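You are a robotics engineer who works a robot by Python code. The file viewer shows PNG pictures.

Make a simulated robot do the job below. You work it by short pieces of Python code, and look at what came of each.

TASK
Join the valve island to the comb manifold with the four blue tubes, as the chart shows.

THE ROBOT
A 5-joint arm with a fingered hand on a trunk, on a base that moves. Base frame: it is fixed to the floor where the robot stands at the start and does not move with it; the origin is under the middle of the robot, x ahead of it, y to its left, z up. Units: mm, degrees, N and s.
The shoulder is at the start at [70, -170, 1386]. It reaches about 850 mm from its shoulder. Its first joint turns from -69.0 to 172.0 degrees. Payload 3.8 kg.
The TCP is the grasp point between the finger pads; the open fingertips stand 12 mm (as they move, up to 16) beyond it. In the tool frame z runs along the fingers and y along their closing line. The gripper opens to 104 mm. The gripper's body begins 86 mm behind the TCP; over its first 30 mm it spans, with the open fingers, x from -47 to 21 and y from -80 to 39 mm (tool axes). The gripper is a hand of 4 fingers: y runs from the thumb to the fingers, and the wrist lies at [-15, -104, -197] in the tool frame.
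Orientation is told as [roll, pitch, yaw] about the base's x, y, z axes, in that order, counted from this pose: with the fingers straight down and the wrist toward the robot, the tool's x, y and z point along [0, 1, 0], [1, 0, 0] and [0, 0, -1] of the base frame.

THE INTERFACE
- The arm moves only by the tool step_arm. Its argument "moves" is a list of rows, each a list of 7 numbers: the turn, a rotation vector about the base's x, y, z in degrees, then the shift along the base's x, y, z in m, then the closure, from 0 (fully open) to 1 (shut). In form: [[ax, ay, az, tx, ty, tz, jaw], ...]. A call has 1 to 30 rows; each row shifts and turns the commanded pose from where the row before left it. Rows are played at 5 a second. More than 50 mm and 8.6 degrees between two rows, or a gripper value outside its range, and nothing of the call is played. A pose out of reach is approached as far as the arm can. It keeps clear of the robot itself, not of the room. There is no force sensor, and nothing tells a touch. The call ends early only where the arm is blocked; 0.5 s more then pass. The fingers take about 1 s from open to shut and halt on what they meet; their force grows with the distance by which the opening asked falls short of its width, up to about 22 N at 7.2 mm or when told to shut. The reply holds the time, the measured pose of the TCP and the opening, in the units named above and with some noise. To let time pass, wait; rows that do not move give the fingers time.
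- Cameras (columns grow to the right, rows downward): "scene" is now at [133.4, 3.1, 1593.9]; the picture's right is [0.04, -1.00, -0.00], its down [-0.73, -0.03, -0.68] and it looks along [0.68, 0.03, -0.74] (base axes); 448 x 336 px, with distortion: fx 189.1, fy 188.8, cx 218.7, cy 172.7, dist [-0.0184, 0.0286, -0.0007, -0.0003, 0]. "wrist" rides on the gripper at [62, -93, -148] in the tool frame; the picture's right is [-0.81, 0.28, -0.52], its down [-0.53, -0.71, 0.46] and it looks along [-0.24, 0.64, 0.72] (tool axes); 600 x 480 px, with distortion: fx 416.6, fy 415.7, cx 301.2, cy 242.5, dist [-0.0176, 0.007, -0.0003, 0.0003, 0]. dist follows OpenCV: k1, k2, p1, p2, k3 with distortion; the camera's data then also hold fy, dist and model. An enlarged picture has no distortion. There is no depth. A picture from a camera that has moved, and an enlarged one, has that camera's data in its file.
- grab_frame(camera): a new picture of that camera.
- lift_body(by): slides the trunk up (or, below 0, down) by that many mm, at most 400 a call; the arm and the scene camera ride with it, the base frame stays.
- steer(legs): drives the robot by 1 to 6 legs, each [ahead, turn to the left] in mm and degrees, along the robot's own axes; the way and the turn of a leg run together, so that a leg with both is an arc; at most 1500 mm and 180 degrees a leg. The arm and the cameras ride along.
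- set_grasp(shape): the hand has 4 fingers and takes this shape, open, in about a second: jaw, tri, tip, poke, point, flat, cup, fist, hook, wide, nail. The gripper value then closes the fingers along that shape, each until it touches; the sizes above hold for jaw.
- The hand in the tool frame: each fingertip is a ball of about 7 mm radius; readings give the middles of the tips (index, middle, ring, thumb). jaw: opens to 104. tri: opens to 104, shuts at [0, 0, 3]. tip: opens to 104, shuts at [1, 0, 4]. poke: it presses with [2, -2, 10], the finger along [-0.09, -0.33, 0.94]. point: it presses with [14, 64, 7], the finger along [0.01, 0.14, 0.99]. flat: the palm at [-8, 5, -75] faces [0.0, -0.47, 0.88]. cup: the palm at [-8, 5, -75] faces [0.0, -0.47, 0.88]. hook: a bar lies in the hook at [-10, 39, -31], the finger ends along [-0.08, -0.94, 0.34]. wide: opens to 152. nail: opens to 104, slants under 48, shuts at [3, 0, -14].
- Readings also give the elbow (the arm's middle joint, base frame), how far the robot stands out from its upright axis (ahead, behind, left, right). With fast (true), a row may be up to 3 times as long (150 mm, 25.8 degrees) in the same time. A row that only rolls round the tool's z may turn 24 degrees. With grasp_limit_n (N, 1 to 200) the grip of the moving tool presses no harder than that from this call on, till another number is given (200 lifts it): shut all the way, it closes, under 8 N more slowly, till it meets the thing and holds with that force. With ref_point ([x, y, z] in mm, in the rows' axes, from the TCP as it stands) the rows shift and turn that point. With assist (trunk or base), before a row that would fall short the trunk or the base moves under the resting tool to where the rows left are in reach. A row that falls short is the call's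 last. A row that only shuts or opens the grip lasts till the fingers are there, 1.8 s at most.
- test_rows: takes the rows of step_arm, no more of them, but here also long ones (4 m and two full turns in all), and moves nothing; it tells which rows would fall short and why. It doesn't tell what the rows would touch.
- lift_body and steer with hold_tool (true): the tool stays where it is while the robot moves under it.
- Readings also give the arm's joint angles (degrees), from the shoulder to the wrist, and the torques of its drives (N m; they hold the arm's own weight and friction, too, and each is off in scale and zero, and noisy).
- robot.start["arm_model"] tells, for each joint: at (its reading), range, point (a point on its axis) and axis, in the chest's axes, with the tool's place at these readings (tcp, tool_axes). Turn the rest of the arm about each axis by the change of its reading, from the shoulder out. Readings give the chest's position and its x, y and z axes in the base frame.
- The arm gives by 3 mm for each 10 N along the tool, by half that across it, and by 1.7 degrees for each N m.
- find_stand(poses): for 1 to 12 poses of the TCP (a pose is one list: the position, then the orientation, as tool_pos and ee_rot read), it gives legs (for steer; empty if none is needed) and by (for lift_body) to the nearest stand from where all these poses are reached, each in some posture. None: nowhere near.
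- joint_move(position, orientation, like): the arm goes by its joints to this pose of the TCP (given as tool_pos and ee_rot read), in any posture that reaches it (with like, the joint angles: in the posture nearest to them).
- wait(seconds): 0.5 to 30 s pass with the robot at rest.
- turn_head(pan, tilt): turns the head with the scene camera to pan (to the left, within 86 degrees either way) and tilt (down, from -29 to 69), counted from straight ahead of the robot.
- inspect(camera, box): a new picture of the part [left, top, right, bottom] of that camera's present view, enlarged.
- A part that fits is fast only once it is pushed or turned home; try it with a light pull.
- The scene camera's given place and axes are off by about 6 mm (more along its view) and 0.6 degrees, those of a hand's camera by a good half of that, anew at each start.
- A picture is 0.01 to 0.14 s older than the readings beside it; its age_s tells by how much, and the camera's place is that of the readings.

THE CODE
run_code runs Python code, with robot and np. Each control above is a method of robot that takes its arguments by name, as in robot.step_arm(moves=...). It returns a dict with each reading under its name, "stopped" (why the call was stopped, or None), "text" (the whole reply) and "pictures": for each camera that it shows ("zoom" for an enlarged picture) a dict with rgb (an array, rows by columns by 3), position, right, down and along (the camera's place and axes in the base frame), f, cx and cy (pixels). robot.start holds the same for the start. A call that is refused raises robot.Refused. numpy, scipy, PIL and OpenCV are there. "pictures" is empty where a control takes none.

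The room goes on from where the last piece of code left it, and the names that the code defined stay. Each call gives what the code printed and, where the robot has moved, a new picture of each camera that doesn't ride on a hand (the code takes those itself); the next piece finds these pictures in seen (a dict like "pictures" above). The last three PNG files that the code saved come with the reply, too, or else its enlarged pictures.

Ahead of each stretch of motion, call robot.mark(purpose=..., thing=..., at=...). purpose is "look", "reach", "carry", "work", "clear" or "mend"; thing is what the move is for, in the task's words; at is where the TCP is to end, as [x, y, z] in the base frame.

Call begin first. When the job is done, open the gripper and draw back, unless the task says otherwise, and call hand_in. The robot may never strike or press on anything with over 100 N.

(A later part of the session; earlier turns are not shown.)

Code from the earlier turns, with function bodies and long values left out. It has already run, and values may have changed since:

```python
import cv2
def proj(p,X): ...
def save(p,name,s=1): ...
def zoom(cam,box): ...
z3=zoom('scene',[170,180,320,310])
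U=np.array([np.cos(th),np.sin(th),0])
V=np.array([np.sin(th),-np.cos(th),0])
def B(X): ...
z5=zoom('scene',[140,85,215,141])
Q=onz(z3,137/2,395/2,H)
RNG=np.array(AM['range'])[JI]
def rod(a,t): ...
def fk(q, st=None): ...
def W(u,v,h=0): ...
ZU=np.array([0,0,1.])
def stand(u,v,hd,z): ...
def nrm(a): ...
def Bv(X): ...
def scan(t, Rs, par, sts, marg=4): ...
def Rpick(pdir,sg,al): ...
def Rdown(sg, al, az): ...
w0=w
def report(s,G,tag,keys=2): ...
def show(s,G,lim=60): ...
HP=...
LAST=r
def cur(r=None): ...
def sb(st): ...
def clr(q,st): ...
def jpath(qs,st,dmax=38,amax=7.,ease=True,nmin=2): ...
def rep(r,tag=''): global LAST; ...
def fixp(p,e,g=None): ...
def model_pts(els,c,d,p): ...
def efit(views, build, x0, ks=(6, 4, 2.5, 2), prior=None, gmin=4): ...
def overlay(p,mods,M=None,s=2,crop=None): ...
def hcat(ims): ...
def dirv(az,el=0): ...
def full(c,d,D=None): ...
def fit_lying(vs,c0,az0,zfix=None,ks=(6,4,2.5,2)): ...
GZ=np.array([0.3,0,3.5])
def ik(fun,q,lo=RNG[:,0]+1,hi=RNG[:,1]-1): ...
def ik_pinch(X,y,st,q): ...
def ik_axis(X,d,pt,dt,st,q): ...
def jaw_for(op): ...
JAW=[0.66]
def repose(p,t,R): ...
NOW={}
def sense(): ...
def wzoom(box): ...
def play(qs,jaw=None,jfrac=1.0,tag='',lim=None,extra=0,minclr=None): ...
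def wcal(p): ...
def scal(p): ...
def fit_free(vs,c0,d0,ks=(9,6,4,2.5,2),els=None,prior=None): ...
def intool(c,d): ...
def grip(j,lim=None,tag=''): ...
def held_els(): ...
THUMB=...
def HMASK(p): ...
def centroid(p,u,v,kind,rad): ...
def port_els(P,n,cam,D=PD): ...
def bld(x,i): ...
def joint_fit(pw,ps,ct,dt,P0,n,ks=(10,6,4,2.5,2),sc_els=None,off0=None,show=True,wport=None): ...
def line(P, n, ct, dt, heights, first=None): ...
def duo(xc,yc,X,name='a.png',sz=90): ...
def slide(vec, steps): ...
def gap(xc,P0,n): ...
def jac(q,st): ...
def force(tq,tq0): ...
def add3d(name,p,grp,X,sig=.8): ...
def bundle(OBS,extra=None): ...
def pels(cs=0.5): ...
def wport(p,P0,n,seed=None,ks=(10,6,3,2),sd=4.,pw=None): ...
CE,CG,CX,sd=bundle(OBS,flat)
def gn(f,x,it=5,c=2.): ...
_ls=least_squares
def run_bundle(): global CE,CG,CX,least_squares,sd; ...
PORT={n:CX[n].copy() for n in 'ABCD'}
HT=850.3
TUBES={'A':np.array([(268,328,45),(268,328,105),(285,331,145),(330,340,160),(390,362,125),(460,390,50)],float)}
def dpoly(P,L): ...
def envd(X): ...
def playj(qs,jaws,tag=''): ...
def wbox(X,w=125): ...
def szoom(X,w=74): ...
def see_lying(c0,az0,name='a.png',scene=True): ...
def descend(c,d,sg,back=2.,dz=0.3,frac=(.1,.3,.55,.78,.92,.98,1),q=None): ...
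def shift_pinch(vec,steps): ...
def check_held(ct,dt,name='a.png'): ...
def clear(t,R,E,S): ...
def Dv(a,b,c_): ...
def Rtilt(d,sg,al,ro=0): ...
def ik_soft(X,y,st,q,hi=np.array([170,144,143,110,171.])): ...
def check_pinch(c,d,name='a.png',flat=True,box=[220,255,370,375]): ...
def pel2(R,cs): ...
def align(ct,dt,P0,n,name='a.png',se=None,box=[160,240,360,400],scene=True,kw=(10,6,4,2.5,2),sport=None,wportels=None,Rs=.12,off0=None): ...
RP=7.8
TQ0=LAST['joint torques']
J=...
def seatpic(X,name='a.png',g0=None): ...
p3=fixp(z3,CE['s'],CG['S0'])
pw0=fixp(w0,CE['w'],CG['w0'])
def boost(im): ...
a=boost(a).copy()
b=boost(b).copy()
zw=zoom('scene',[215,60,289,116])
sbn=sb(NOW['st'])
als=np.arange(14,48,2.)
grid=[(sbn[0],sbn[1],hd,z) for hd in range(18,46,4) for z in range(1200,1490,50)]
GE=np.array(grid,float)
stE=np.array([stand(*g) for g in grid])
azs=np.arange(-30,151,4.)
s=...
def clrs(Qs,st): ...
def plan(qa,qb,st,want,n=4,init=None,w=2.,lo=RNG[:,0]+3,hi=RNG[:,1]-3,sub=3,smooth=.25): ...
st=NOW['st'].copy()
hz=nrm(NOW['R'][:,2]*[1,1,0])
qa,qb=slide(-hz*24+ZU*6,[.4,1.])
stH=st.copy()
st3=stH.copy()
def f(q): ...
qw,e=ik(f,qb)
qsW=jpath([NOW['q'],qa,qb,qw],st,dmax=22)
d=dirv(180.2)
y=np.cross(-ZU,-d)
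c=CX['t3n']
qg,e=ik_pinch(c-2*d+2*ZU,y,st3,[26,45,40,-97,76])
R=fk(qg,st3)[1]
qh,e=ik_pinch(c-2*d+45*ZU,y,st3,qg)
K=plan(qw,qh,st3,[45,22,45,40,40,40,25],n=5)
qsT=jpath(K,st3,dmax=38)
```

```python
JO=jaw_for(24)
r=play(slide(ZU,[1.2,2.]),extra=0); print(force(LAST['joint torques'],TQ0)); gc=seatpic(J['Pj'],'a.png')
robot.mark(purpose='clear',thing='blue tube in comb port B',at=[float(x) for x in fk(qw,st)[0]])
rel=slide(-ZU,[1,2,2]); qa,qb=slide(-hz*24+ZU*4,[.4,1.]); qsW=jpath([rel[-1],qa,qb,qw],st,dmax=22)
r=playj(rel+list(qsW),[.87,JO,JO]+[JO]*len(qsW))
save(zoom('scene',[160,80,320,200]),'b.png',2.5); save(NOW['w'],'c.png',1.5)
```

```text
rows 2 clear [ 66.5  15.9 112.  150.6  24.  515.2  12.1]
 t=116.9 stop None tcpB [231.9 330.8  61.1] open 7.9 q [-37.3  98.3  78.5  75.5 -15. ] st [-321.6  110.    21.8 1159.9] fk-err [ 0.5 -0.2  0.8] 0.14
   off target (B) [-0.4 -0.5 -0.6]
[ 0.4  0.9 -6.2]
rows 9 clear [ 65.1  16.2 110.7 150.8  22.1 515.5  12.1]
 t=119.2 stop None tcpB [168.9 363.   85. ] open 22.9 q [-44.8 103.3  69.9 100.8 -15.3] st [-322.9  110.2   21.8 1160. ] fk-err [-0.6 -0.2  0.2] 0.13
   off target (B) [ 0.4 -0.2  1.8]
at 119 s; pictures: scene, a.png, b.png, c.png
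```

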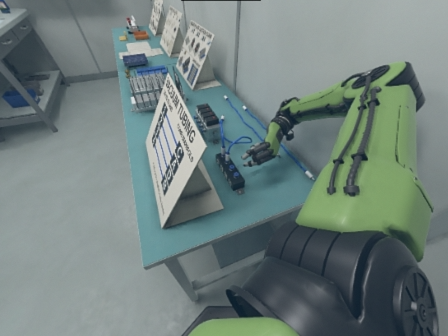

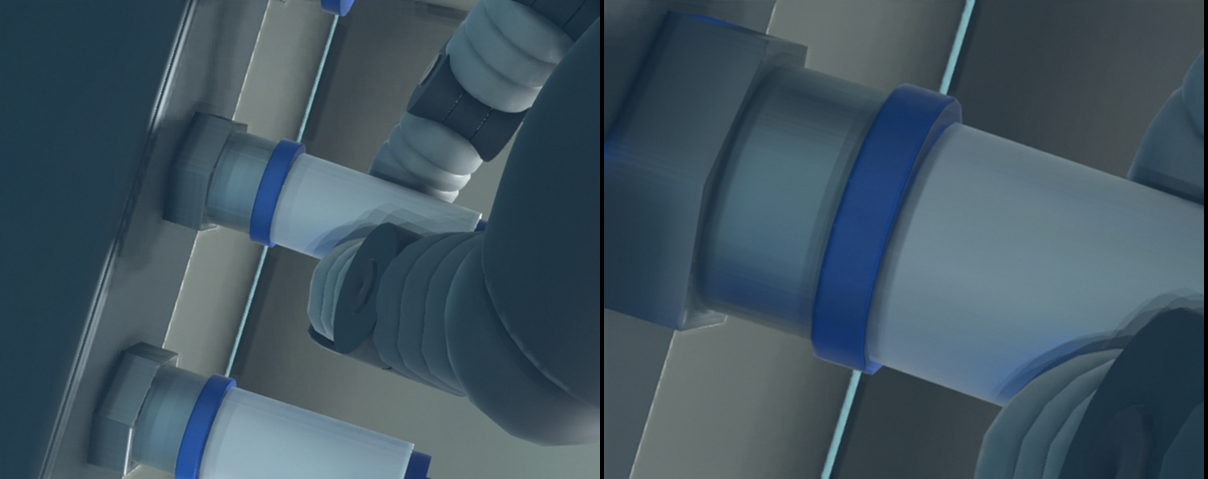

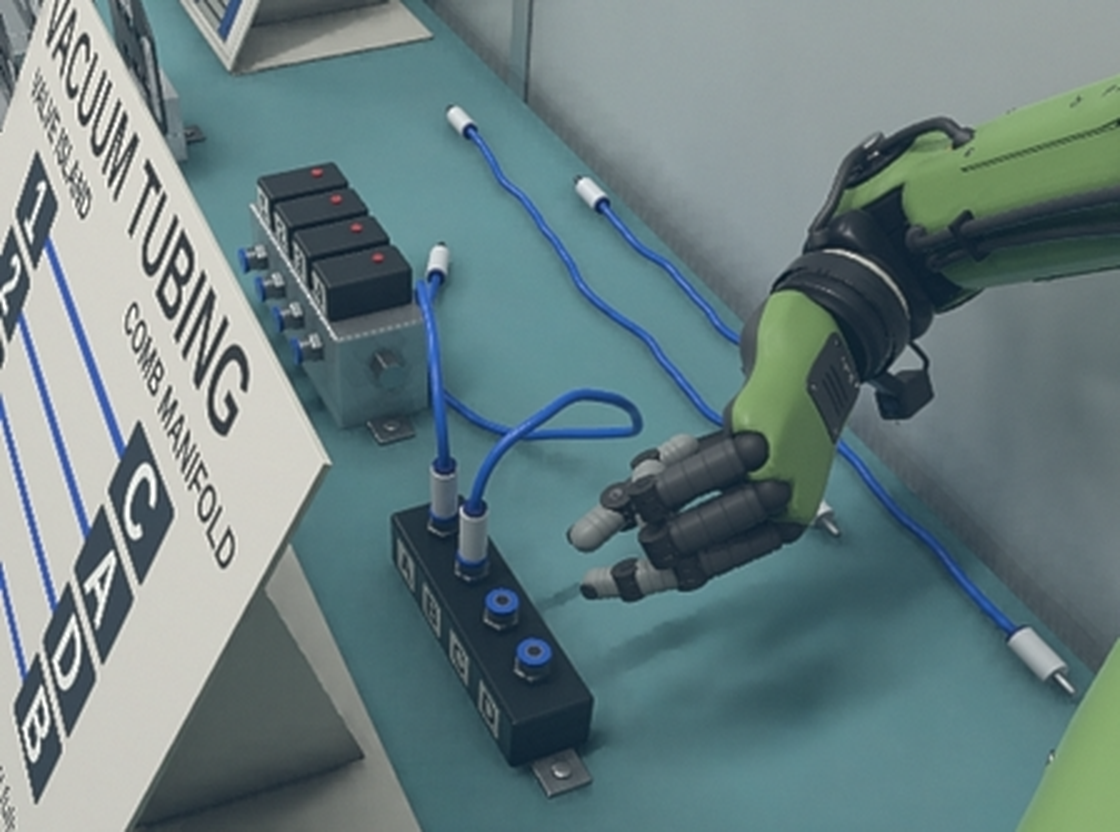

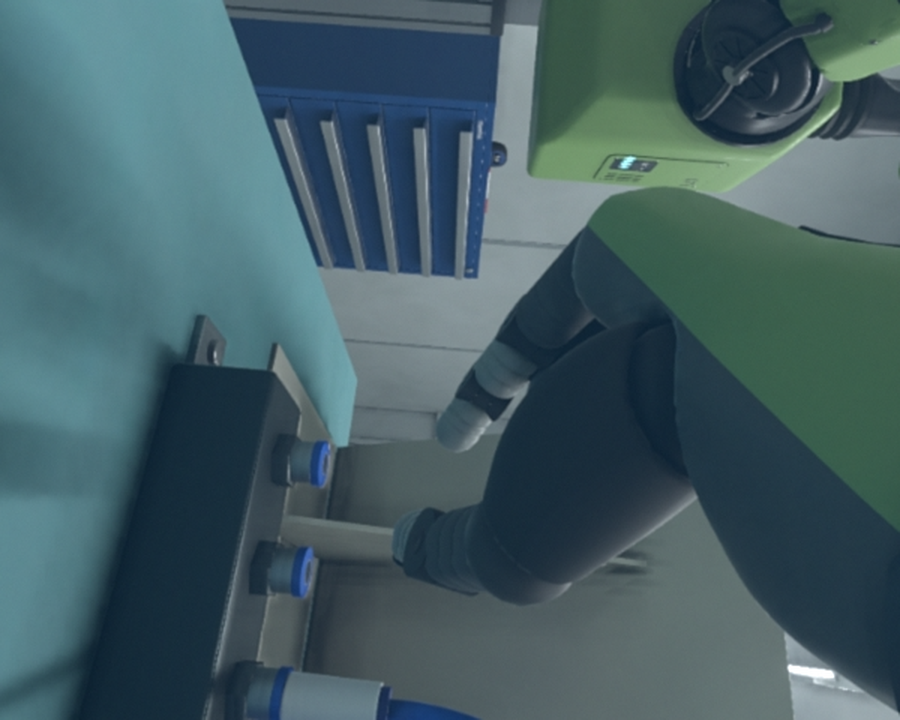

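```python
import inspect as _i
S=robot.grab_frame(camera='scene')['pictures']['scene']; save(S,'a.png',2.5)
sense(); save(NOW['w'],'b.png',1.5)
print(LAST['text'])
```

```text
time: 119.2
tool_pos: [696.6, -93.7, 945.0]
ee_rot: [-59.4, -11.9, -170.9]
opening: 22.9
shape: tip
fingertips: [[0.8, 18.5, 3.7], [-8.8, -4.6, -47.6], [-25.3, -6.0, -56.4], [0.3, -20.5, 2.8]]
joint angles: [-44.8, 103.3, 0.0, 69.9, 0.0, 100.8, -15.3]
joint torques: [6.95, 12.42, 0.64, -0.72, 0.22, 0.64, 0.19]
elbow: [622.9, -311.6, 1193.6]
joints allow a turn about the tool's z of: [0.0, 0.0]
trunk travel left (down, up): [-613.0, 327.0]
robot x, y, heading: [145.4, -108.1, 50.9]
stands out: [401.0, 272.0, 309.0, 671.0]
chest position: [143.9, -110.1, 1160.0]
chest axes: [[0.6332, 0.774, 0.0001], [-0.774, 0.6332, 0.0005], [0.0003, -0.0003, 1.0]]
head pan, tilt: [-44.0, 48.0]
at 119 s; pictures: a.png, b.png
```

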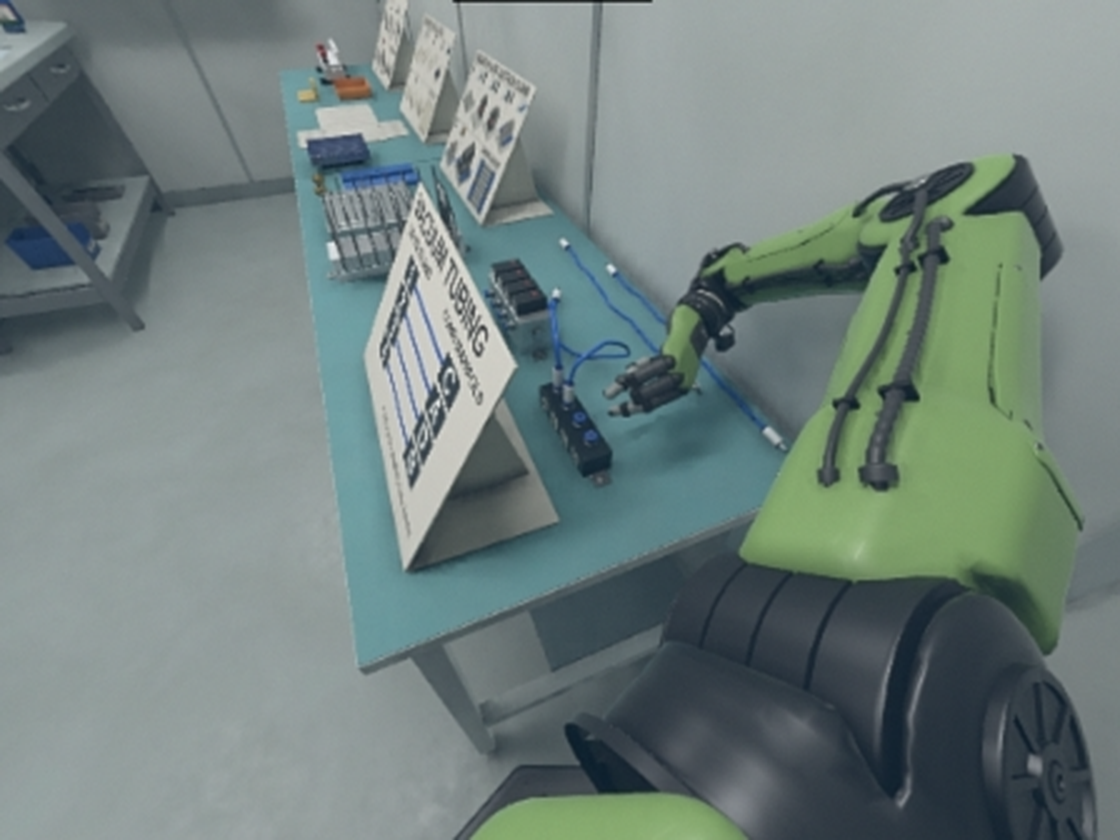

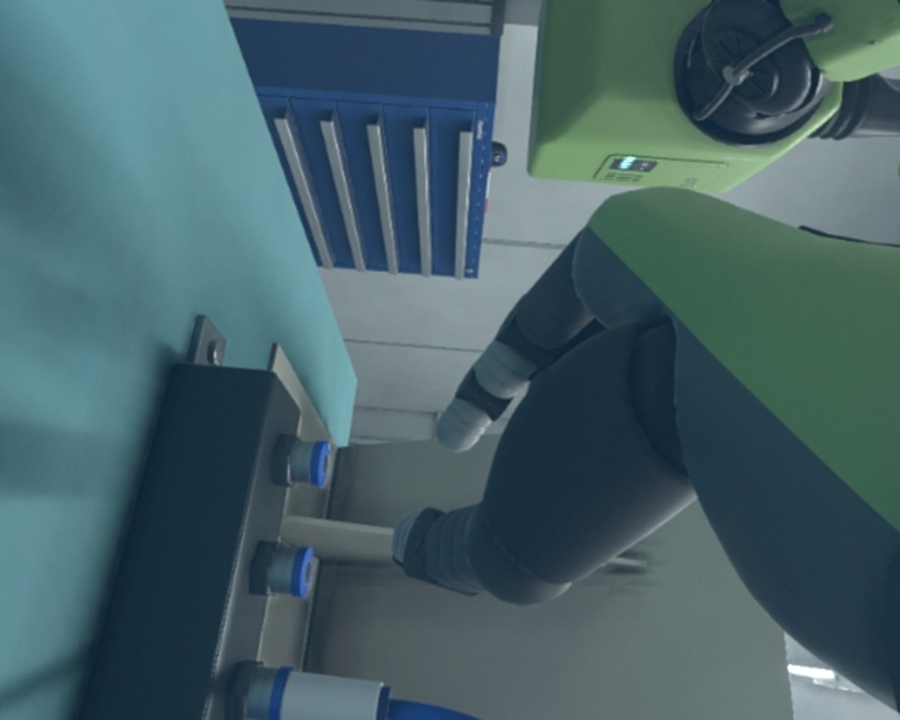

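```python
print(CX.keys(), B(CX['t3n']) if not isinstance(CX['t3n'],tuple) else CX['t3n'])
print(PORT)
print(RNG)
print(HP); print(TUBES.keys())
```

```text
dict_keys(['A', 'B', 'C', 'D', 'cBL', 'cFL', 'cbolt', 'chF', 'chT', 'r1', 'r2', 'r3', 'r4', 't1n', 't2n', 't3n', 't4n', 'vbolt']) [234.9 543.8  -2.5]
{'A': array([766.8, -15.7, 902.2]), 'B': array([735.2, -32.9, 902.1]), 'C': array([703.7, -50.2, 902.2]), 'D': array([672.1, -67.5, 902.2])}
[[ -66.  170.]
 [ -23.  147.]
 [   2.  144.]
 [-115.  115.]
 [-172.  172.]]
[[  62.  -93. -152.   19.]
 [  40.  -85. -155.   14.]
 [ -15. -104. -197.   46.]
 [ -15.  -72. -153.   37.]
 [ -13.  -45. -120.   31.]
 [   0.  -10. -100.   21.]
 [ -28.  -10. -100.   20.]
 [ -34.   24.  -75.   14.]
 [   8.   24.  -75.   14.]
 [   5.  -45.  -85.   21.]
 [   0.  -36.  -42.   12.]
 [   4.   30.  -42.   11.]
 [ -28.   28.  -44.   10.]
 [ -27.   10.  -39.    9.]
 [ -11.   12.  -31.    9.]]
dict_keys(['A', 'B'])
at 119 s; pictures: none, as the robot has not moved
```

```python
import itertools
G=np.array([(u,v,hd,z) for u in (-420,-370,-322) for v in (-100,0,110,200,280) for hd in range(-40,61,5) for z in range(1000,1481,40)]+[(u,v,hd,z) for u in (-300,-200,-100,0,100,200,300,400,500,600) for v in (-330,-280) for hd in range(-130,61,5) for z in range(1000,1481,40)],float)
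STS=np.array([stand(*g) for g in G]); print(len(G))
par=np.arange(-30,56,5.)
for nm in ['t3n']:
  for sg in (1,-1):
    Rs=np.array([Rpick(-U,sg,a) for a in par]); s=scan(CX[nm]+[0,0,4],Rs,par,STS); s=s[s[:,7]>5] if len(s) else s
    report(s,G,'%s sg %d'%(nm,sg))
```

```text
14235
t3n sg 1 0
t3n sg -1 425
     [-420. -100.] 14 hd 5..20 z 1000..1160 par -27..-16 q2 43..64 q6 -77..-55 clr 27
     [-420.    0.] 43 hd 5..40 z 1000..1320 par -28..9 q2 40..80 q6 -101..-50 clr 32
     [-420.  110.] 34 hd 10..40 z 1040..1440 par -29..24 q2 41..66 q6 -110..-38 clr 32
     [-420.  200.] 19 hd 20..50 z 1200..1480 par -28..20 q2 39..49 q6 -106..-39 clr 32
     [-420.  280.] 14 hd 30..55 z 1280..1480 par -28..23 q2 38..47 q6 -109..-52 clr 32
     [-370. -100.] 38 hd -5..30 z 1000..1280 par -29..0 q2 35..78 q6 -89..-39 clr 32
     [-370.    0.] 45 hd 0..35 z 1000..1360 par -27..22 q2 37..77 q6 -110..-56 clr 32
     [-370.  110.] 30 hd 5..45 z 1080..1480 par -29..32 q2 39..57 q6 -110..-30 clr 32
     [-370.  200.] 24 hd 20..50 z 1280..1480 par -28..30 q2 36..47 q6 -110..-48 clr 32
     [-370.  280.] 9 hd 30..50 z 1320..1480 par -24..32 q2 35..42 q6 -109..-62 clr 29
     [-322. -100.] 52 hd -15..35 z 1000..1320 par -29..14 q2 29..85 q6 -99..-45 clr 32
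     [-322.    0.] 43 hd -5..25 z 1080..1440 par -29..27 q2 34..58 q6 -110..-29 clr 32
     [-322.  110.] 29 hd 5..35 z 1160..1480 par -29..39 q2 38..52 q6 -106..-45 clr 32
     [-322.  200.] 17 hd 20..45 z 1320..1480 par -24..39 q2 35..44 q6 -108..-56 clr 32
     [-322.  280.] 8 hd 30..50 z 1400..1480 par -23..28 q2 33..39 q6 -102..-66 clr 32
     [-100. -280.] 3 hd -35..-25 z 1000..1000 par -18..-12 q2 26..38 q6 -76..-68 clr 11
     [ 100. -280.] 1 hd -5..-5 z 1280..1280 par -26..-26 q2 75..75 q6 9..9 clr 11
     [ 200. -280.] 1 hd -30..-30 z 1200..1200 par -23..-23 q2 102..102 q6 5..5 clr 25
     [ 300. -280.] 1 hd -35..-35 z 1200..1200 par -20..-20 q2 100..100 q6 12..12 clr 14
at 119 s; pictures: none, as the robot has not moved
```

```python
def ins_sol(P,sg,al,st,qg,h=14.):
    # held sleeve in tool for pick angle al
    a=np.radians(al); dt_=np.array([sg*np.cos(a),0,np.sin(a)]); ct_=GZ+2.5*dt_+1.5*np.array([-sg*np.sin(a),0,np.cos(a)])
    q,e=ik_axis(P+ZU*h,-ZU,ct_+28*dt_,dt_,st,qg); t,R,Pj=fk(q,st); hz=Bv(Q+R[:,2]); return q,e,np.degrees(np.arctan2(hz[1],hz[0])),clr(q,st)
def pick_sol(c,d,sg,st,qg,up=0):
    q,e=ik_pinch(c-2.5*d+ZU*(2+up),np.cross(-ZU,sg*d),st,qg); t,R,_=fk(q,st); return q,e,np.degrees(np.arcsin(R[:,2]@d)),clr(q,st)
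u0,v0,hd0,z0=sb(cur()[1]); print(u0,v0,hd0,z0)
for hd in (24,26,27.3,29,31):
  for z in (1300,1325,1350,1375,1400,1430):
    st=stand(u0,v0,hd,z); q,e,al,c=pick_sol(CX['t3n'],-U,-1,st,np.array([26.9,45.6,38,-97,74.6]))
    if e>.3: print(hd,z,'pick fails',round(e,1)); continue
    qi,ei,az,ci=ins_sol(PORT['C'],-1,al,st,np.array([-36,61,80,32,121.]))
    print(hd,z,'pick',q.round(),'al %.0f'%al,c.round(),'| ins',qi.round(),'e %.1f az %.0f'%(ei,az),ci.round())
```

```text
-322.89268030063886 110.23204427232716 21.81381816167237 1160.0
24 1300 pick [  26.   45.   49. -103.   75.] al 24 [ 36.  40. 123.  71. 130. 403.  18.] | ins [-36.  72.  79.  47. 129.] e 0.0 az -100 [ 80.   3. 135. 157.  45. 521.  12.]
24 1325 pick [ 25.  44.  46. -98.  78.] al 22 [ 36.  40. 119.  74. 131. 407.  23.] | ins [-35.  65.  79.  43. 128.] e 0.0 az -93 [ 78.   9. 137. 164.  45. 526.  18.]
24 1350 pick [ 24.  42.  43. -93.  80.] al 20 [ 36.  40. 117.  79. 132. 412.  24.] | ins [-32.  59.  77.  40. 126.] e 0.0 az -87 [ 76.  20. 137. 168.  45. 531.  23.]
24 1375 pick [ 23.  41.  41. -87.  84.] al 17 [ 36.  40. 117.  84. 133. 418.  24.] | ins [-29.  52.  74.  40. 124.] e 0.0 az -81 [ 73.  38. 137. 173.  43. 536.  29.]
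24 1400 pick [ 22.  40.  39. -81.  87.] al 13 [ 36.  40. 120.  92. 135. 426.  25.] | ins [-26.  45.  68.  42. 122.] e 0.0 az -76 [ 67.  62. 137. 177.  41. 541.  34.]
24 1430 pick [ 19.  39.  37. -73.  93.] al 8 [ 36.  40. 129. 105. 138. 440.  30.] | ins [-19.  38.  57.  49. 121.] e 0.0 az -71 [ 59.  92. 133. 182.  36. 546.  40.]
26 1300 pick [  27.   46.   44. -102.   73.] al 27 [ 36.  40. 111.  66. 129. 397.  15.] | ins [-38.  75.  77.  51. 127.] e 0.0 az -105 [ 83.  10. 134. 148.  46. 513.   6.]
26 1325 pick [ 26.  45.  41. -97.  76.] al 25 [ 36.  40. 107.  69. 130. 401.  20.] | ins [-37.  68.  77.  46. 127.] e 0.0 az -98 [ 81.  12. 136. 159.  46. 523.  12.]
26 1350 pick [ 26.  44.  38. -92.  79.] al 23 [ 36.  40. 105.  73. 131. 406.  25.] | ins [-35.  62.  76.  43. 125.] e 0.0 az -92 [ 79.  20. 137. 165.  46. 528.  18.]
26 1375 pick [ 25.  42.  35. -86.  82.] al 20 [ 36.  40. 105.  79. 132. 412.  24.] | ins [-32.  55.  73.  42. 124.] e 0.0 az -85 [ 76.  35. 138. 169.  45. 532.  24.]
26 1400 pick [ 24.  41.  33. -80.  85.] al 16 [ 36.  40. 107.  86. 134. 420.  24.] | ins [-28.  48.  68.  43. 122.] e 0.0 az -80 [ 72.  56. 137. 174.  43. 537.  30.]
26 1430 pick [ 22.  40.  30. -72.  90.] al 11 [ 36.  40. 115.  97. 136. 431.  27.] | ins [-22.  40.  58.  49. 121.] e 0.0 az -74 [ 64.  84. 136. 179.  39. 543.  36.]
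27.3 1300 pick [  27.   47.   41. -102.   72.] al 29 [ 36.  40. 103.  64. 127. 394.  14.] | ins [-40.  76.  75.  53. 126.] e 0.0 az -109 [ 84.  15. 133. 143.  45. 508.   1.]
27.3 1325 pick [ 27.  46.  38. -97.  75.] al 27 [ 36.  40. 100.  67. 129. 398.  18.] | ins [-38.  70.  75.  49. 126.] e 0.0 az -102 [ 82.  16. 135. 154.  46. 518.   9.]
27.3 1350 pick [ 27.  44.  35. -91.  78.] al 24 [ 36.  40.  97.  70. 130. 403.  23.] | ins [-36.  63.  74.  45. 125.] e 0.0 az -95 [ 80.  22. 137. 163.  46. 525.  15.]
27.3 1375 pick [ 26.  43.  31. -86.  81.] al 22 [ 36.  40.  97.  76. 131. 409.  25.] | ins [-33.  56.  72.  44. 124.] e 0.0 az -88 [ 77.  35. 138. 167.  45. 530.  21.]
27.3 1400 pick [ 26.  42.  28. -79.  84.] al 18 [ 36.  40. 101.  82. 133. 416.  24.] | ins [-29.  50.  67.  45. 122.] e 0.0 az -82 [ 74.  54. 138. 172.  44. 535.  27.]
27.3 1430 pick [ 24.  40.  25. -71.  89.] al 13 [ 36.  40. 108.  93. 135. 428.  26.] | ins [-23.  42.  57.  49. 121.] e 0.0 az -76 [ 66.  80. 137. 177.  40. 541.  34.]
29 1300 pick [  28.   48.   37. -101.   71.] al 31 [ 35.  40.  94.  61. 125. 391.  13.] | ins [-41.  78.  73.  57. 124.] e 0.0 az -113 [ 86.  23. 132. 137.  45. 502.  -5.]
29 1325 pick [ 28.  47.  33. -96.  74.] al 29 [ 36.  40.  90.  64. 129. 395.  17.] | ins [-40.  72.  73.  52. 124.] e 0.0 az -106 [ 84.  22. 134. 148.  47. 512.   4.]
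29 1350 pick [ 28.  45.  30. -90.  76.] al 26 [ 36.  40.  88.  68. 130. 399.  21.] | ins [-37.  65.  72.  48. 124.] e 0.0 az -98 [ 82.  26. 136. 159.  47. 523.  12.]
29 1375 pick [ 28.  44.  27. -84.  79.] al 23 [ 36.  40.  89.  73. 131. 405.  24.] | ins [-34.  58.  70.  46. 123.] e 0.0 az -92 [ 79.  36. 137. 165.  46. 528.  18.]
29 1400 pick [ 27.  43.  23. -78.  83.] al 20 [ 36.  40.  93.  79. 132. 413.  24.] | ins [-31.  51.  65.  47. 122.] e 0.0 az -85 [ 76.  54. 138. 169.  44. 533.  24.]
29 1430 pick [ 26.  41.  20. -69.  88.] al 14 [ 36.  40. 101.  90. 135. 424.  25.] | ins [-24.  43.  56.  51. 121.] e 0.0 az -79 [ 69.  74. 137. 175.  41. 538.  32.]
31 1300 pick [ 29.  49.  32. -99.  70.] al 33 [ 34.  40.  83.  59. 123. 387.  12.] | ins [-43.  80.  70.  61. 121.] e 0.0 az -118 [ 88.  34. 128. 131.  44. 496. -11.]
31 1325 pick [ 29.  48.  28. -94.  72.] al 31 [ 35.  40.  80.  62. 128. 391.  16.] | ins [-41.  73.  70.  56. 122.] e 0.0 az -110 [ 86.  30. 133. 141.  46. 506.  -2.]
31 1350 pick [ 29.  47.  24. -88.  75.] al 28 [ 36.  40.  79.  65. 129. 396.  20.] | ins [-39.  67.  69.  52. 123.] e 0.0 az -103 [ 83.  32. 135. 152.  47. 517.   8.]
31 1375 pick [ 29.  45.  21. -82.  78.] al 25 [ 36.  40.  81.  70. 130. 402.  24.] | ins [-36.  60.  67.  50. 122.] e 0.0 az -95 [ 80.  40. 137. 162.  46. 525.  15.]
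31 1400 pick [ 29.  44.  17. -75.  82.] al 21 [ 36.  40.  86.  77. 132. 410.  25.] | ins [-32.  53.  63.  50. 122.] e 0.0 az -89 [ 77.  56. 137. 167.  45. 530.  21.]
31 1430 pick [ 28.  43.  13. -66.  87.] al 15 [ 36.  40.  95.  88. 134. 422.  25.] | ins [-25.  45.  54.  54. 121.] e 0.0 az -82 [ 70.  68. 137. 172.  42. 536.  29.]
at 119 s; pictures: none, as the robot has not moved
```

```python
qn,stn=cur()
for z in (1200,1260,1320,1390): print(z,clr(qn,np.r_[stn[:3],z]).round())
st1=stand(u0,v0,27.3,1390); print(clr(qn,st1).round(),B(fk(qn,st1)[0]))
qg,e,al,c=pick_sol(CX['t3n'],-U,-1,st1,np.array([26.9,45.6,38,-97,74.6])); print(qg,al)
qh,e,_,c=pick_sol(CX['t3n'],-U,-1,st1,qg,up=38); print(qh,c.round())
K=plan(qn,qh,st1,[80,22,45,40,40,40,25],n=5); qs=jpath(K,st1,dmax=44,amax=8.2)
print(len(qs))
for q in qs[::2]: print(q.round(),B(fk(q,st1)[0]).round(),clr(q,st1).round())
r=robot.test_rows(moves=[[0,0,0,0,0,0,JAW[0]]]); print(r['text'][:200])
# wrist picture of C and D from here, as a record of the row of ports
save(wzoom([150,270,290,420]),'a.png')
```

```text
1200 [120.  20. 175. 205. 109. 532.  57.]
1260 [180.  20. 158. 226. 160. 539.  81.]
1320 [240.  20. 160. 260. 216. 553. 128.]
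1390 [310.  20. 181. 308. 283. 576. 191.]
[310.  63. 141. 286. 275. 524. 180.] [190.2 314.8 315.2]
[ 25.9  42.3  29.6 -81.9  82.6] 19.504083628616698
[ 26.7  44.2  34.4 -90.9  77.8] [ 74.  40. 108.  89. 153. 403.  43.]
34
[-44. 102.  70.  98. -14.] [200. 316. 311.] [310.  59. 139. 284. 272. 526. 176.]
[-39.  98.  69.  87.  -9.] [246. 327. 299.] [307.  47. 137. 257. 265. 515. 158.]
[-33.  93.  67.  75.  -3.] [296. 346. 290.] [300.  36. 139. 234. 257. 481. 147.]
[-28.  88.  66.  63.   3.] [343. 372. 285.] [290.  30. 150. 220. 253. 453. 135.]
[-23.  84.  65.  51.   9.] [383. 404. 281.] [278.  26. 168. 212. 260. 423. 133.]
[-18.  79.  64.  39.  15.] [414. 438. 274.] [266.  25. 191. 203. 273. 396. 146.]
[-12.  75.  62.  28.  21.] [437. 471. 263.] [253.  29. 217. 202. 260. 378. 148.]
[-7. 70. 61. 16. 26.] [451. 501. 248.] [242.  38. 237. 202. 242. 361. 129.]
[-3. 66. 59.  5. 32.] [458. 526. 227.] [233.  50. 245. 200. 224. 353. 111.]
[ 2. 62. 58. -7. 38.] [459. 544. 201.] [210.  66. 227. 179. 208. 350.  96.]
[  7.  58.  56. -19.  43.] [452. 554. 171.] [185.  52. 207. 158. 195. 354.  88.]
[ 11.  54.  54. -31.  49.] [438. 560. 142.] [161.  37. 184. 140. 190. 366.  83.]
[ 16.  51.  51. -43.  55.] [416. 561. 112.] [138.  30. 162. 125. 187. 382.  74.]
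[ 19.  49.  48. -55.  61.] [385. 559.  86.] [117.  28. 143. 112. 184. 389.  68.]
[ 22.  47.  44. -68.  67.] [343. 557.  63.] [ 97.  28. 128. 100. 174. 384.  65.]
[ 25.  45.  39. -79.  72.] [293. 551.  47.] [ 81.  34. 116.  90. 160. 388.  47.]
[ 27.  44.  35. -89.  77.] [247. 545.  41.] [ 75.  40. 109.  88. 154. 400.  42.]
every row is in reach
fingertips at the last pose, as now bent (base frame): [[676.0, -94.0, 947.0], [712.0, -128.0, 975.0], [719.0, -126.0, 992.0], [714.0, -88.0, 939.0]]
at 119 s; pictures: scene, a.png
```

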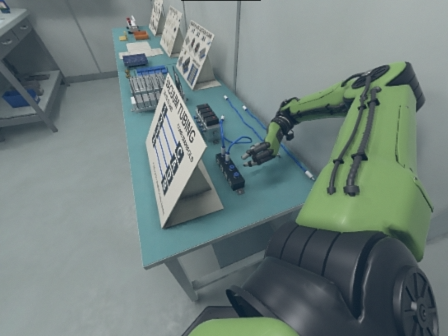

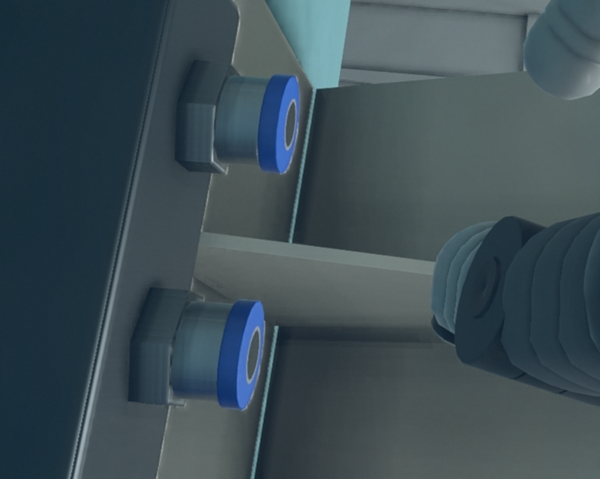

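```python
p0=robot.start['pictures']['scene']; img=cv2.resize(p0['rgb'],None,fx=2.5,fy=2.5,interpolation=cv2.INTER_CUBIC)
E=np.array(LAST['elbow']); print(B(E))
for z in (1100,1200,1300,1400,1500):
    X=W(B(E)[0],625,z-860); a=proj(p0,X); print(z,a); cv2.circle(img,tuple((a*2.5).astype(int)),5,(255,0,0),-1)
save(img,'a.png')
```

```text
[ -0.9 518.1 333.6]
1100 [331.7 159.4]
1200 [344.7 138.1]
1300 [361.3 111.1]
1400 [384.1  75.2]
1500 [419.2  22.9]
at 119 s; pictures: a.png
```

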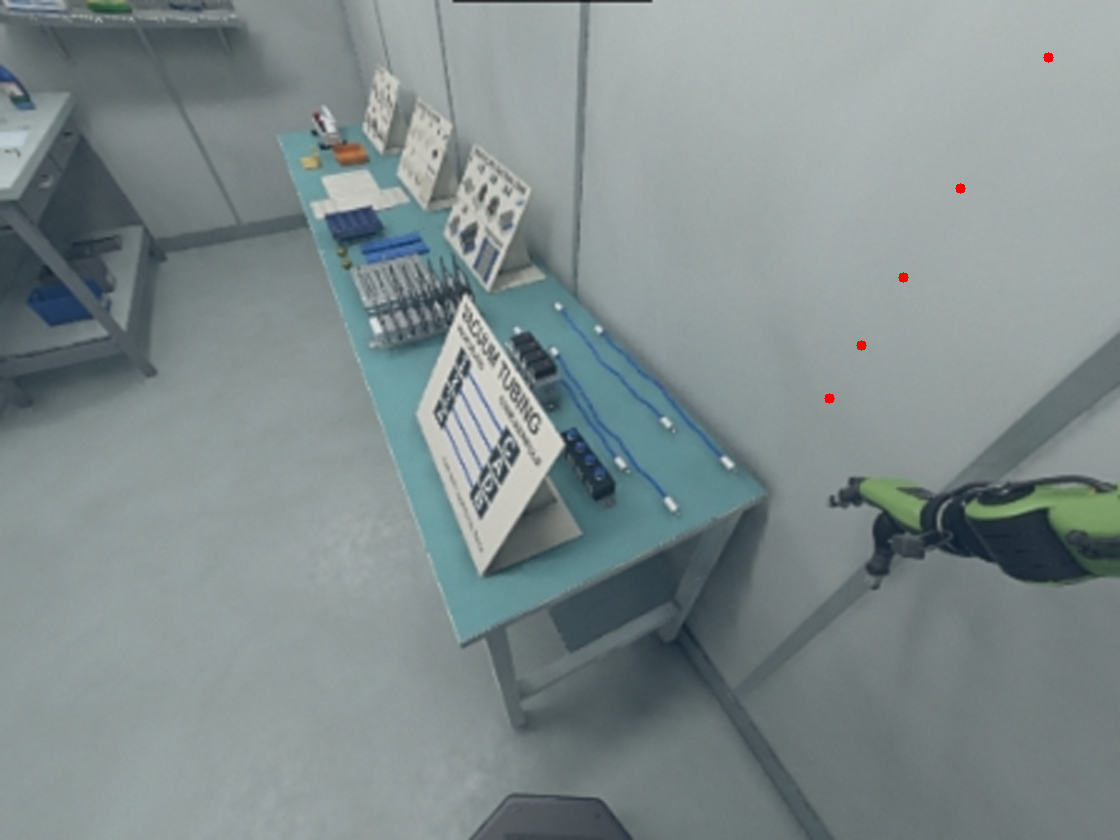

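```python
robot.mark(purpose='reach',thing='blue tube (third), coupling for comb port C',at=[float(x) for x in CX['t3n']])
r=robot.lift_body(by=230); rep(r)
r=robot.steer(legs=[[0,5.5]]); rep(r); sense()
st1=NOW['st']
qg,e,al,c=pick_sol(CX['t3n'],-U,-1,st1,qg); print(qg,al)
qh,e,_,c=pick_sol(CX['t3n'],-U,-1,st1,qg,up=38)
K=plan(NOW['q'],qh,st1,[80,26,45,40,40,40,25],n=5); qs=jpath(K,st1,dmax=44,amax=8.2); print(len(qs),clrs(qs,st1).min(0))
```

```text
t=122.4 stop None tcpB [166.7 363.2 315.1] open 22.9 q [-44.9 103.3  70.  100.8 -15.3] st [-322.9  110.2   21.8 1390. ] fk-err [ 0.4  0.9 -0.4] 0.12
 t=123.7 stop None tcpB [190.5 313.  315.7] open 22.9 q [-44.8 103.3  69.9 101.  -15.2] st [-322.   109.2   27.3 1389.1] fk-err [ 0.3 -0.7 -1. ] 0.14
[ 26.   42.4  29.5 -82.   82.3] 19.811120202554765
34 [ 74.3  26.1 107.3  86.  152.8 348.5  40.6]
at 124 s; pictures: scene
```

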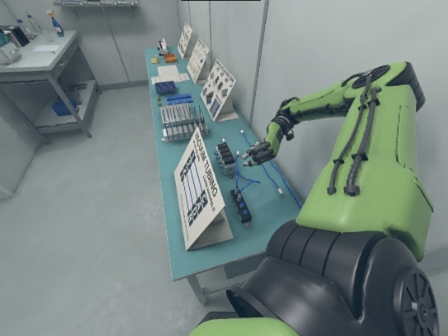

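```python
ims=[]
ps=scal(szoom((PORT['C']+PORT['D'])/2)); R_,D_=ps['right'],ps['down']
for k in 'CD':
    P0=PORT[k]; cs=nrm(ps['position']-P0)@ZU; sp=pel2(RP,cs)+[('rim',3.5,0,0,340,18)]
    o,M3,e3=efit([ps],lambda x,i:(sp,P0+R_*x[0]+D_*x[1],ZU),[0,0],ks=(4,3,2,1.5),prior=lambda x:x*.05); print(k,o,e3,cs)
    ims.append((sp,P0+R_*o[0]+D_*o[1],ZU))
a=overlay(ps,ims,None,3,600)
p2=scal(szoom(CX['t3n'])); c2,az2,M2,e2=fit_lying([p2],CX['t3n'],180,HT+7); print(B(c2),az2,e2)
save(hcat([a,overlay(p2,[full(c2,dirv(az2))],M2[0],3,600)]),'a.png'); print(B(ps['position']))
```

```text
C [0.6 0.1] 0.2955547407011936 0.8384615188857292
D [0.6 0.1] 0.3133352633243214 0.8555997419730667
[234.2 544.5  -2.7] 180.10642360700416 0.3483436842463252
[-196.9  108.8  734.8]
at 124 s; pictures: a.png
```

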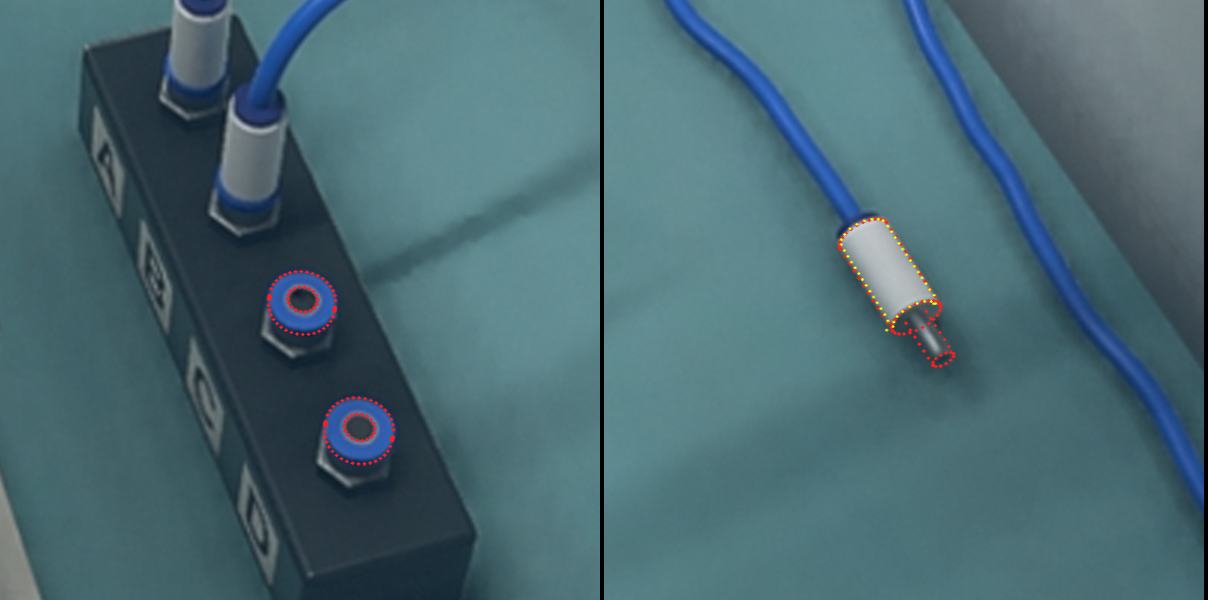

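```python
c3=(c2+CX['t3n'])/2
r=play(qs,jaw_for(28),.6)
c,az=see_lying(c3,180)
```

```text
rows 34 clear [ 74.3  26.1 107.3  86.  152.8 348.5  40.6]
 t=131.6 stop None tcpB [238.7 544.6  39.9] open 26.3 q [ 27.1  44.4  33.8 -90.9  77.2] st [-323.3  109.5   27.3 1390.1] fk-err [-1.  -0.5  2.4] 0.11
   off target (B) [-0.4  1.1  0.1]
wrist [235.7 545.4  -2.8] 179.6 0.07 44
scene [236.8 541.9  -2.7] 207.3 0.17
at 132 s; pictures: scene, a.png
```

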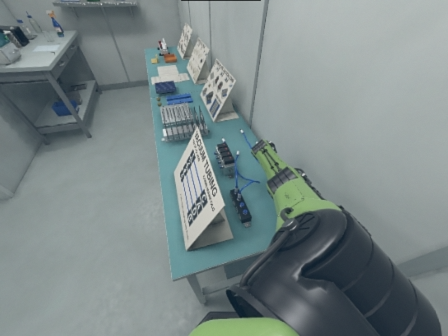

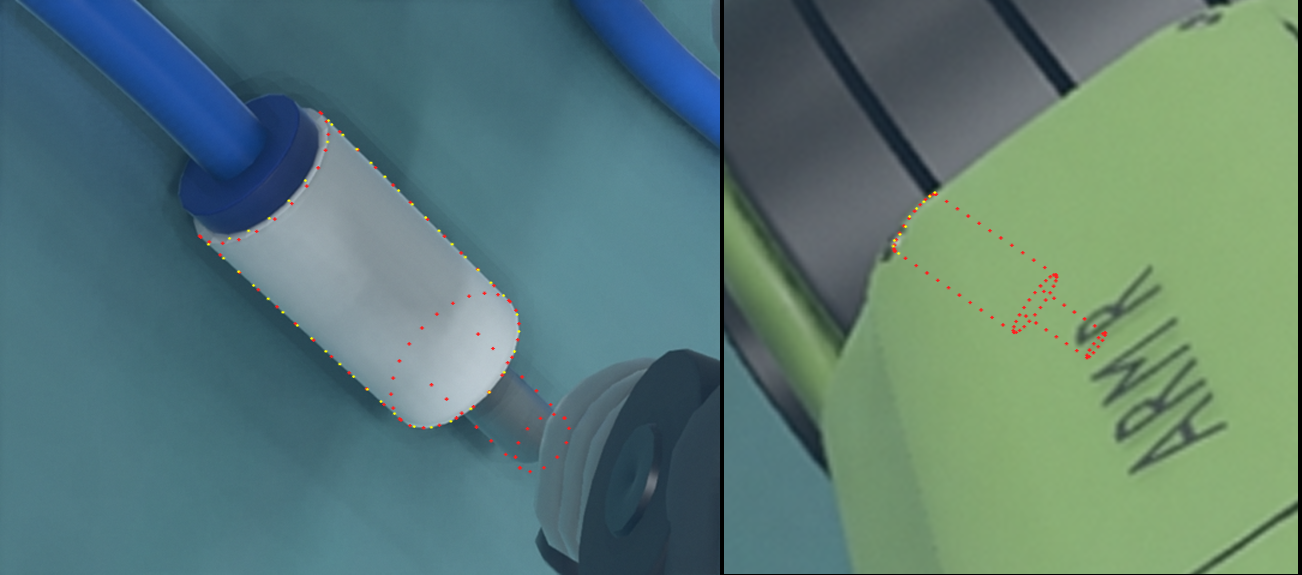

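```python
d=dirv(az); qs=descend(c,d,-1,back=3.,dz=2.1); r=play(qs)
print(LAST['fingertips'],[B(NOW['t']+NOW['R']@np.array(f)) for f in LAST['fingertips'][::3]])
xa=wzoom([220,255,370,375]); pf=wcal(xa); save(overlay(pf,[full(c,d)],None,1.5),'a.png'); print(LAST['joint torques'])
```

```text
rows 7 clear [ 36.6  38.5  98.5  81.3 134.5 404.8  25.9]
 t=133.3 stop None tcpB [237.4 546.    3.2] open 26.2 q [ 26.1  42.5  29.3 -81.6  83. ] st [-323.4  109.4   27.3 1390.1] fk-err [0.8 1.4 0.8] 0.17
   off target (B) [-1.   0.4  0.2]
[[-0.3, 20.1, 3.9], [-9.3, -3.0, -47.2], [-25.3, -6.0, -56.4], [-0.8, -22.4, 2.9]] [array([236.3, 565.8,  -0.3]), array([236.5, 523.3,   0.7])]
[8.1, 12.81, 0.83, 2.45, 0.21, -0.18, 0.1]
at 133 s; pictures: scene, a.png
```

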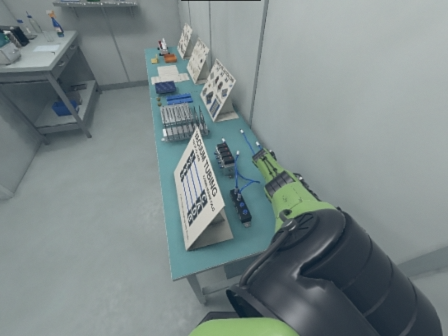

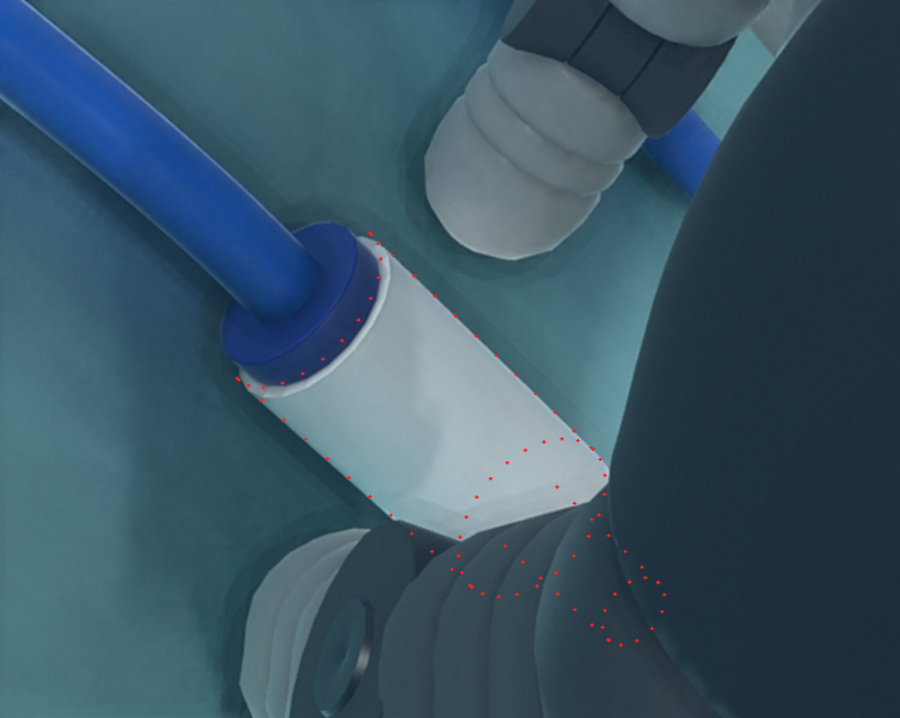

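```python
r=grip(1.0,10)
def check_rear(c,d,name='a.png',box=[220,255,370,375],ks=(12,8,5,3,2),pd=30,pc=0.):
    xa=wzoom(box); pf=wcal(xa); pf['ks']=1.5; pf['mask']=HMASK(pf)
    c1,d1,M,e=fit_free([pf],c,d,ks,els=RELS,prior=lambda a,b:np.r_[(b-d)*pd,(a-c)*pc]); a,b=intool(c1,d1); sg=np.sign(b[0])
    print('sleeve in tool',a,b.round(3).tolist(),'e %.2f n %d'%(e,M[0][1].sum()),'delta %.2f'%((a-GZ)@np.array([-b[2]*sg,0,b[0]*sg])),'along %.1f'%((a-GZ)@b),'world',B(c1),Bv(Q+d1).round(3).tolist(),LAST['fingertips'][::3])
    save(overlay(pf,[full(c1,d1)],M[0],1.5),name); return a,b
RELS=[('side',7,-12.5,12.5,22),('rim',7,-14,-80,80,17)]
ct,dt=check_rear(c,d)
```

```text
t=134.8 stop None tcpB [237.4 545.9   3.6] open 6.1 q [ 26.1  42.5  29.3 -81.7  83. ] st [-323.6  109.3   27.3 1390.1] fk-err [0.1 1.1 0.5] 0.11
[[0.5, 9.0, 5.0], [-9.1, -3.5, -52.2], [-24.9, -7.0, -59.3], [0.5, -13.9, 3.0]]
sleeve in tool [2.3 0.2 7.9] [-0.859, 0.152, 0.489] e 0.22 n 36 delta 4.74 along 0.5 world [237.4 545.9  -4.7] [-0.973, 0.144, -0.18] [[0.5, 9.0, 5.0], [0.5, -13.9, 3.0]]
at 135 s; pictures: scene, a.png
```

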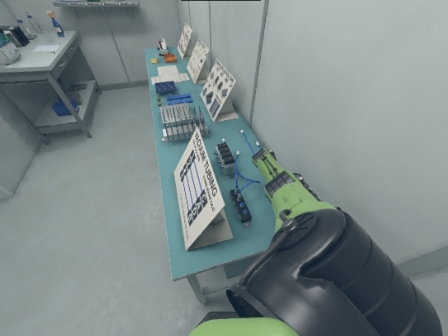

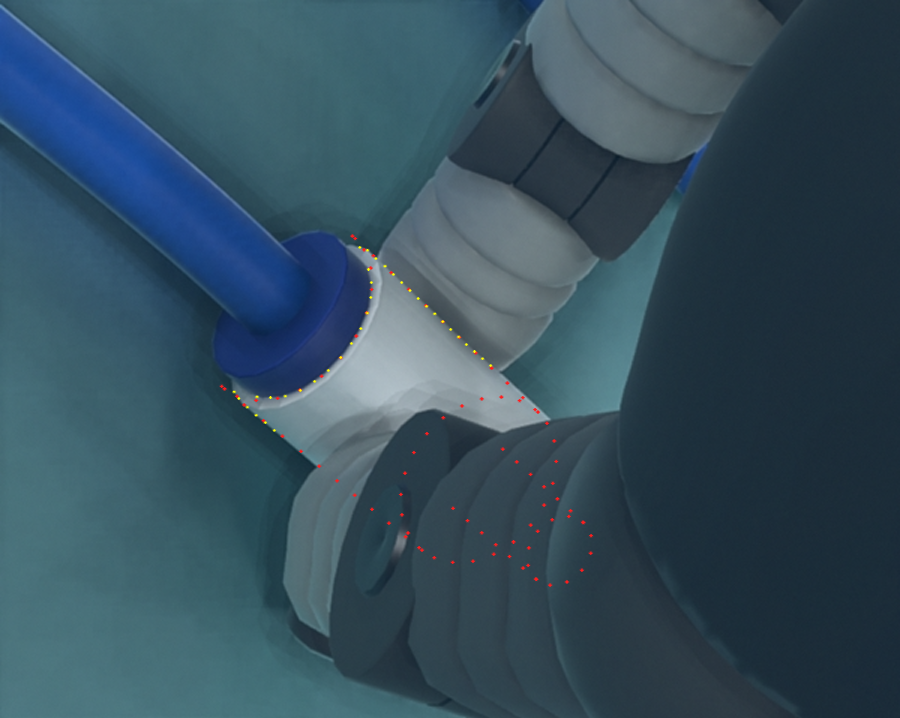

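```python
print(THUMB)
ft=np.array(LAST['fingertips'])[::3]
xb=wzoom([220,255,370,375]); pf=wcal(xb); pf['ks']=1.5; pf['mask']=HMASK(pf)
po=wcal(xa); po['ks']=1.5
def capels(rc,Lc): return [('rim',rc,-14,-75,75,15),('rim',rc,-14-Lc,-70,70,11),('rim',rc,-14-Lc,150,210,1),('side',rc,-14-Lc+.5,-14.8,3)]
def bld(x,i): return [('side',7,-12,4,16)]+capels(x[4],x[5]),x[:3],dirv(x[3])
x,M,e=efit([po],bld,np.r_[c+d*.7,az,6.3,3.],ks=(8,5,3,2),prior=lambda x:[(x[2]-c[2])*5]); print(B(x[:3]),x[3:],e)
im=overlay(po,[bld(x,0)],M[0],2); im2=pf['rgb'].copy(); im2[pf['mask']]=im2[pf['mask']]//2
save(hcat([im[250:950,300:1000],im2]),'a.png')
```

```text
[[258. 420.]
 [259. 338.]
 [267. 327.]
 [279. 319.]
 [288. 314.]
 [299. 318.]
 [318. 315.]
 [325. 295.]
 [350. 255.]
 [600. 255.]
 [600. 480.]
 [258. 480.]]
[235.  544.8  -2.1] [179.5   6.    2.9] 0.07644511351011428
at 135 s; pictures: a.png
```

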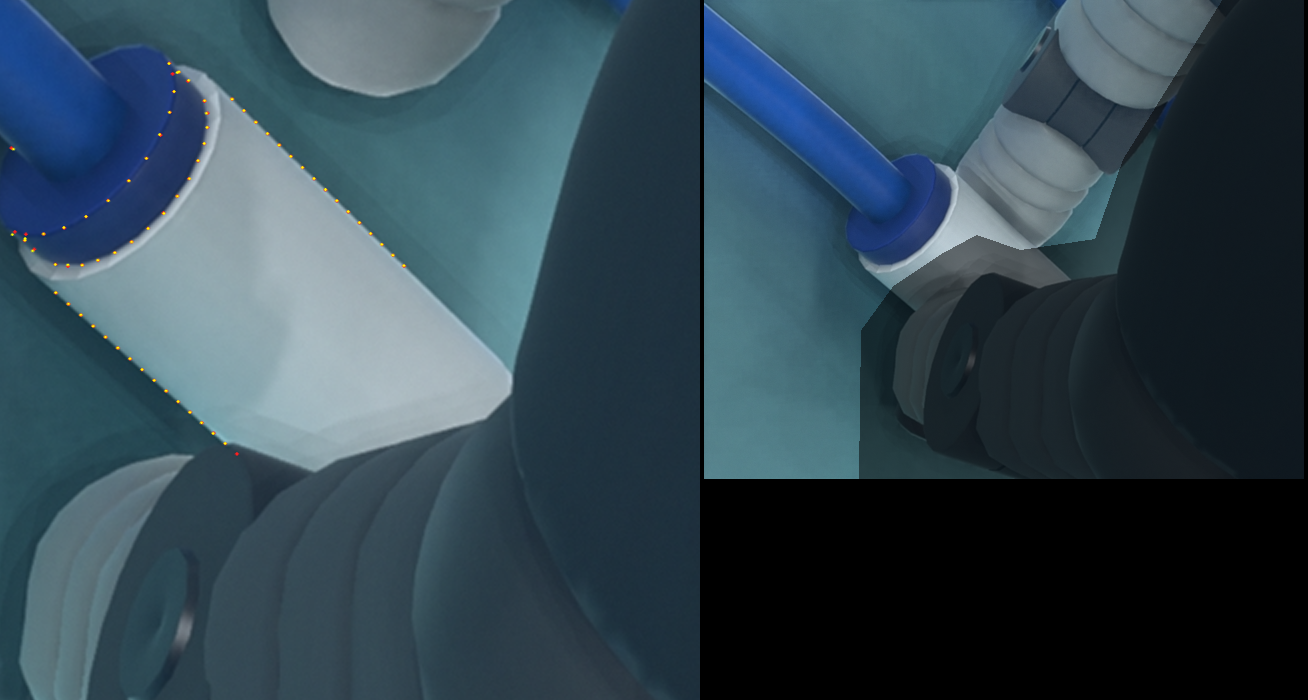

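```python
def rear_els(c,d,p,smax=(5,-5)):
    # which side is the upper (index) one in the picture
    a1,_=model_pts([('side',7,-5,-5,1,(1,))],c,d,p); a2,_=model_pts([('side',7,-5,-5,1,(-1,))],c,d,p); k=1 if a1[0,1]<a2[0,1] else -1
    return [('side',7,-12.3,smax[0],18,(k,)),('side',7,-12.3,smax[1],10,(-k,)),('rim',6,-14,-72,72,17),('rim',6,-17,-65,65,11),('rim',6,-17,100,125,3),('rim',6,-17,235,260,3)]
def check_rear(c,d,name='a.png',box=[225,255,345,351],ks=(12,8,5,3,2),pd=5,pc=0.,smax=(5,-5),sv=True):
    xa=wzoom(box); pf=wcal(xa); pf['ks']=1.8
    els=rear_els(c,d,pf,smax)
    c1,d1,M,e=fit_free([pf],c,d,ks,els=els,prior=lambda a,b:np.r_[(b-d)*pd,(a-c)*pc]); a,b=intool(c1,d1); sg=np.sign(b[0])
    ft=np.array(LAST['fingertips'])[[0,3]]; m=ft.mean(0)
    print('sleeve in tool',a,b.round(3).tolist(),'e %.2f n %d'%(e,M[0][1].sum()),'delta %.2f'%((a-GZ)@np.array([-b[2]*sg,0,b[0]*sg])),'along %.1f'%((a-GZ)@b),'world',B(c1),Bv(Q+d1).round(3).tolist(),'tips',ft.tolist(),'mid',m)
    im=overlay(pf,[(els,c1,d1)],M[0],1.5)
    if sv: save(im,name)
    return a,b
for i in range(3): ct,dt=check_rear(c+d*.7-V*1.5,d)
```

```text
sleeve in tool [-0.9 -1.   7.2] [-0.936, 0.035, 0.35] e 0.19 n 61 delta 3.09 along 2.4 world [234.6 544.6  -3.1] [-0.999, 0.026, -0.023] tips [[0.5, 9.0, 5.0], [0.5, -13.9, 3.0]] mid [ 0.5 -2.5  4. ]
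sleeve in tool [-0.9 -1.   7.3] [-0.936, 0.035, 0.35] e 0.19 n 62 delta 3.10 along 2.4 world [234.6 544.6  -3.1] [-0.999, 0.026, -0.023] tips [[0.5, 9.0, 5.0], [0.5, -13.9, 3.0]] mid [ 0.5 -2.5  4. ]
sleeve in tool [-0.9 -1.   7.3] [-0.936, 0.035, 0.35] e 0.19 n 62 delta 3.10 along 2.4 world [234.6 544.6  -3.1] [-0.999, 0.027, -0.024] tips [[0.5, 9.0, 5.0], [0.5, -13.9, 3.0]] mid [ 0.5 -2.5  4. ]
at 135 s; pictures: a.png
```

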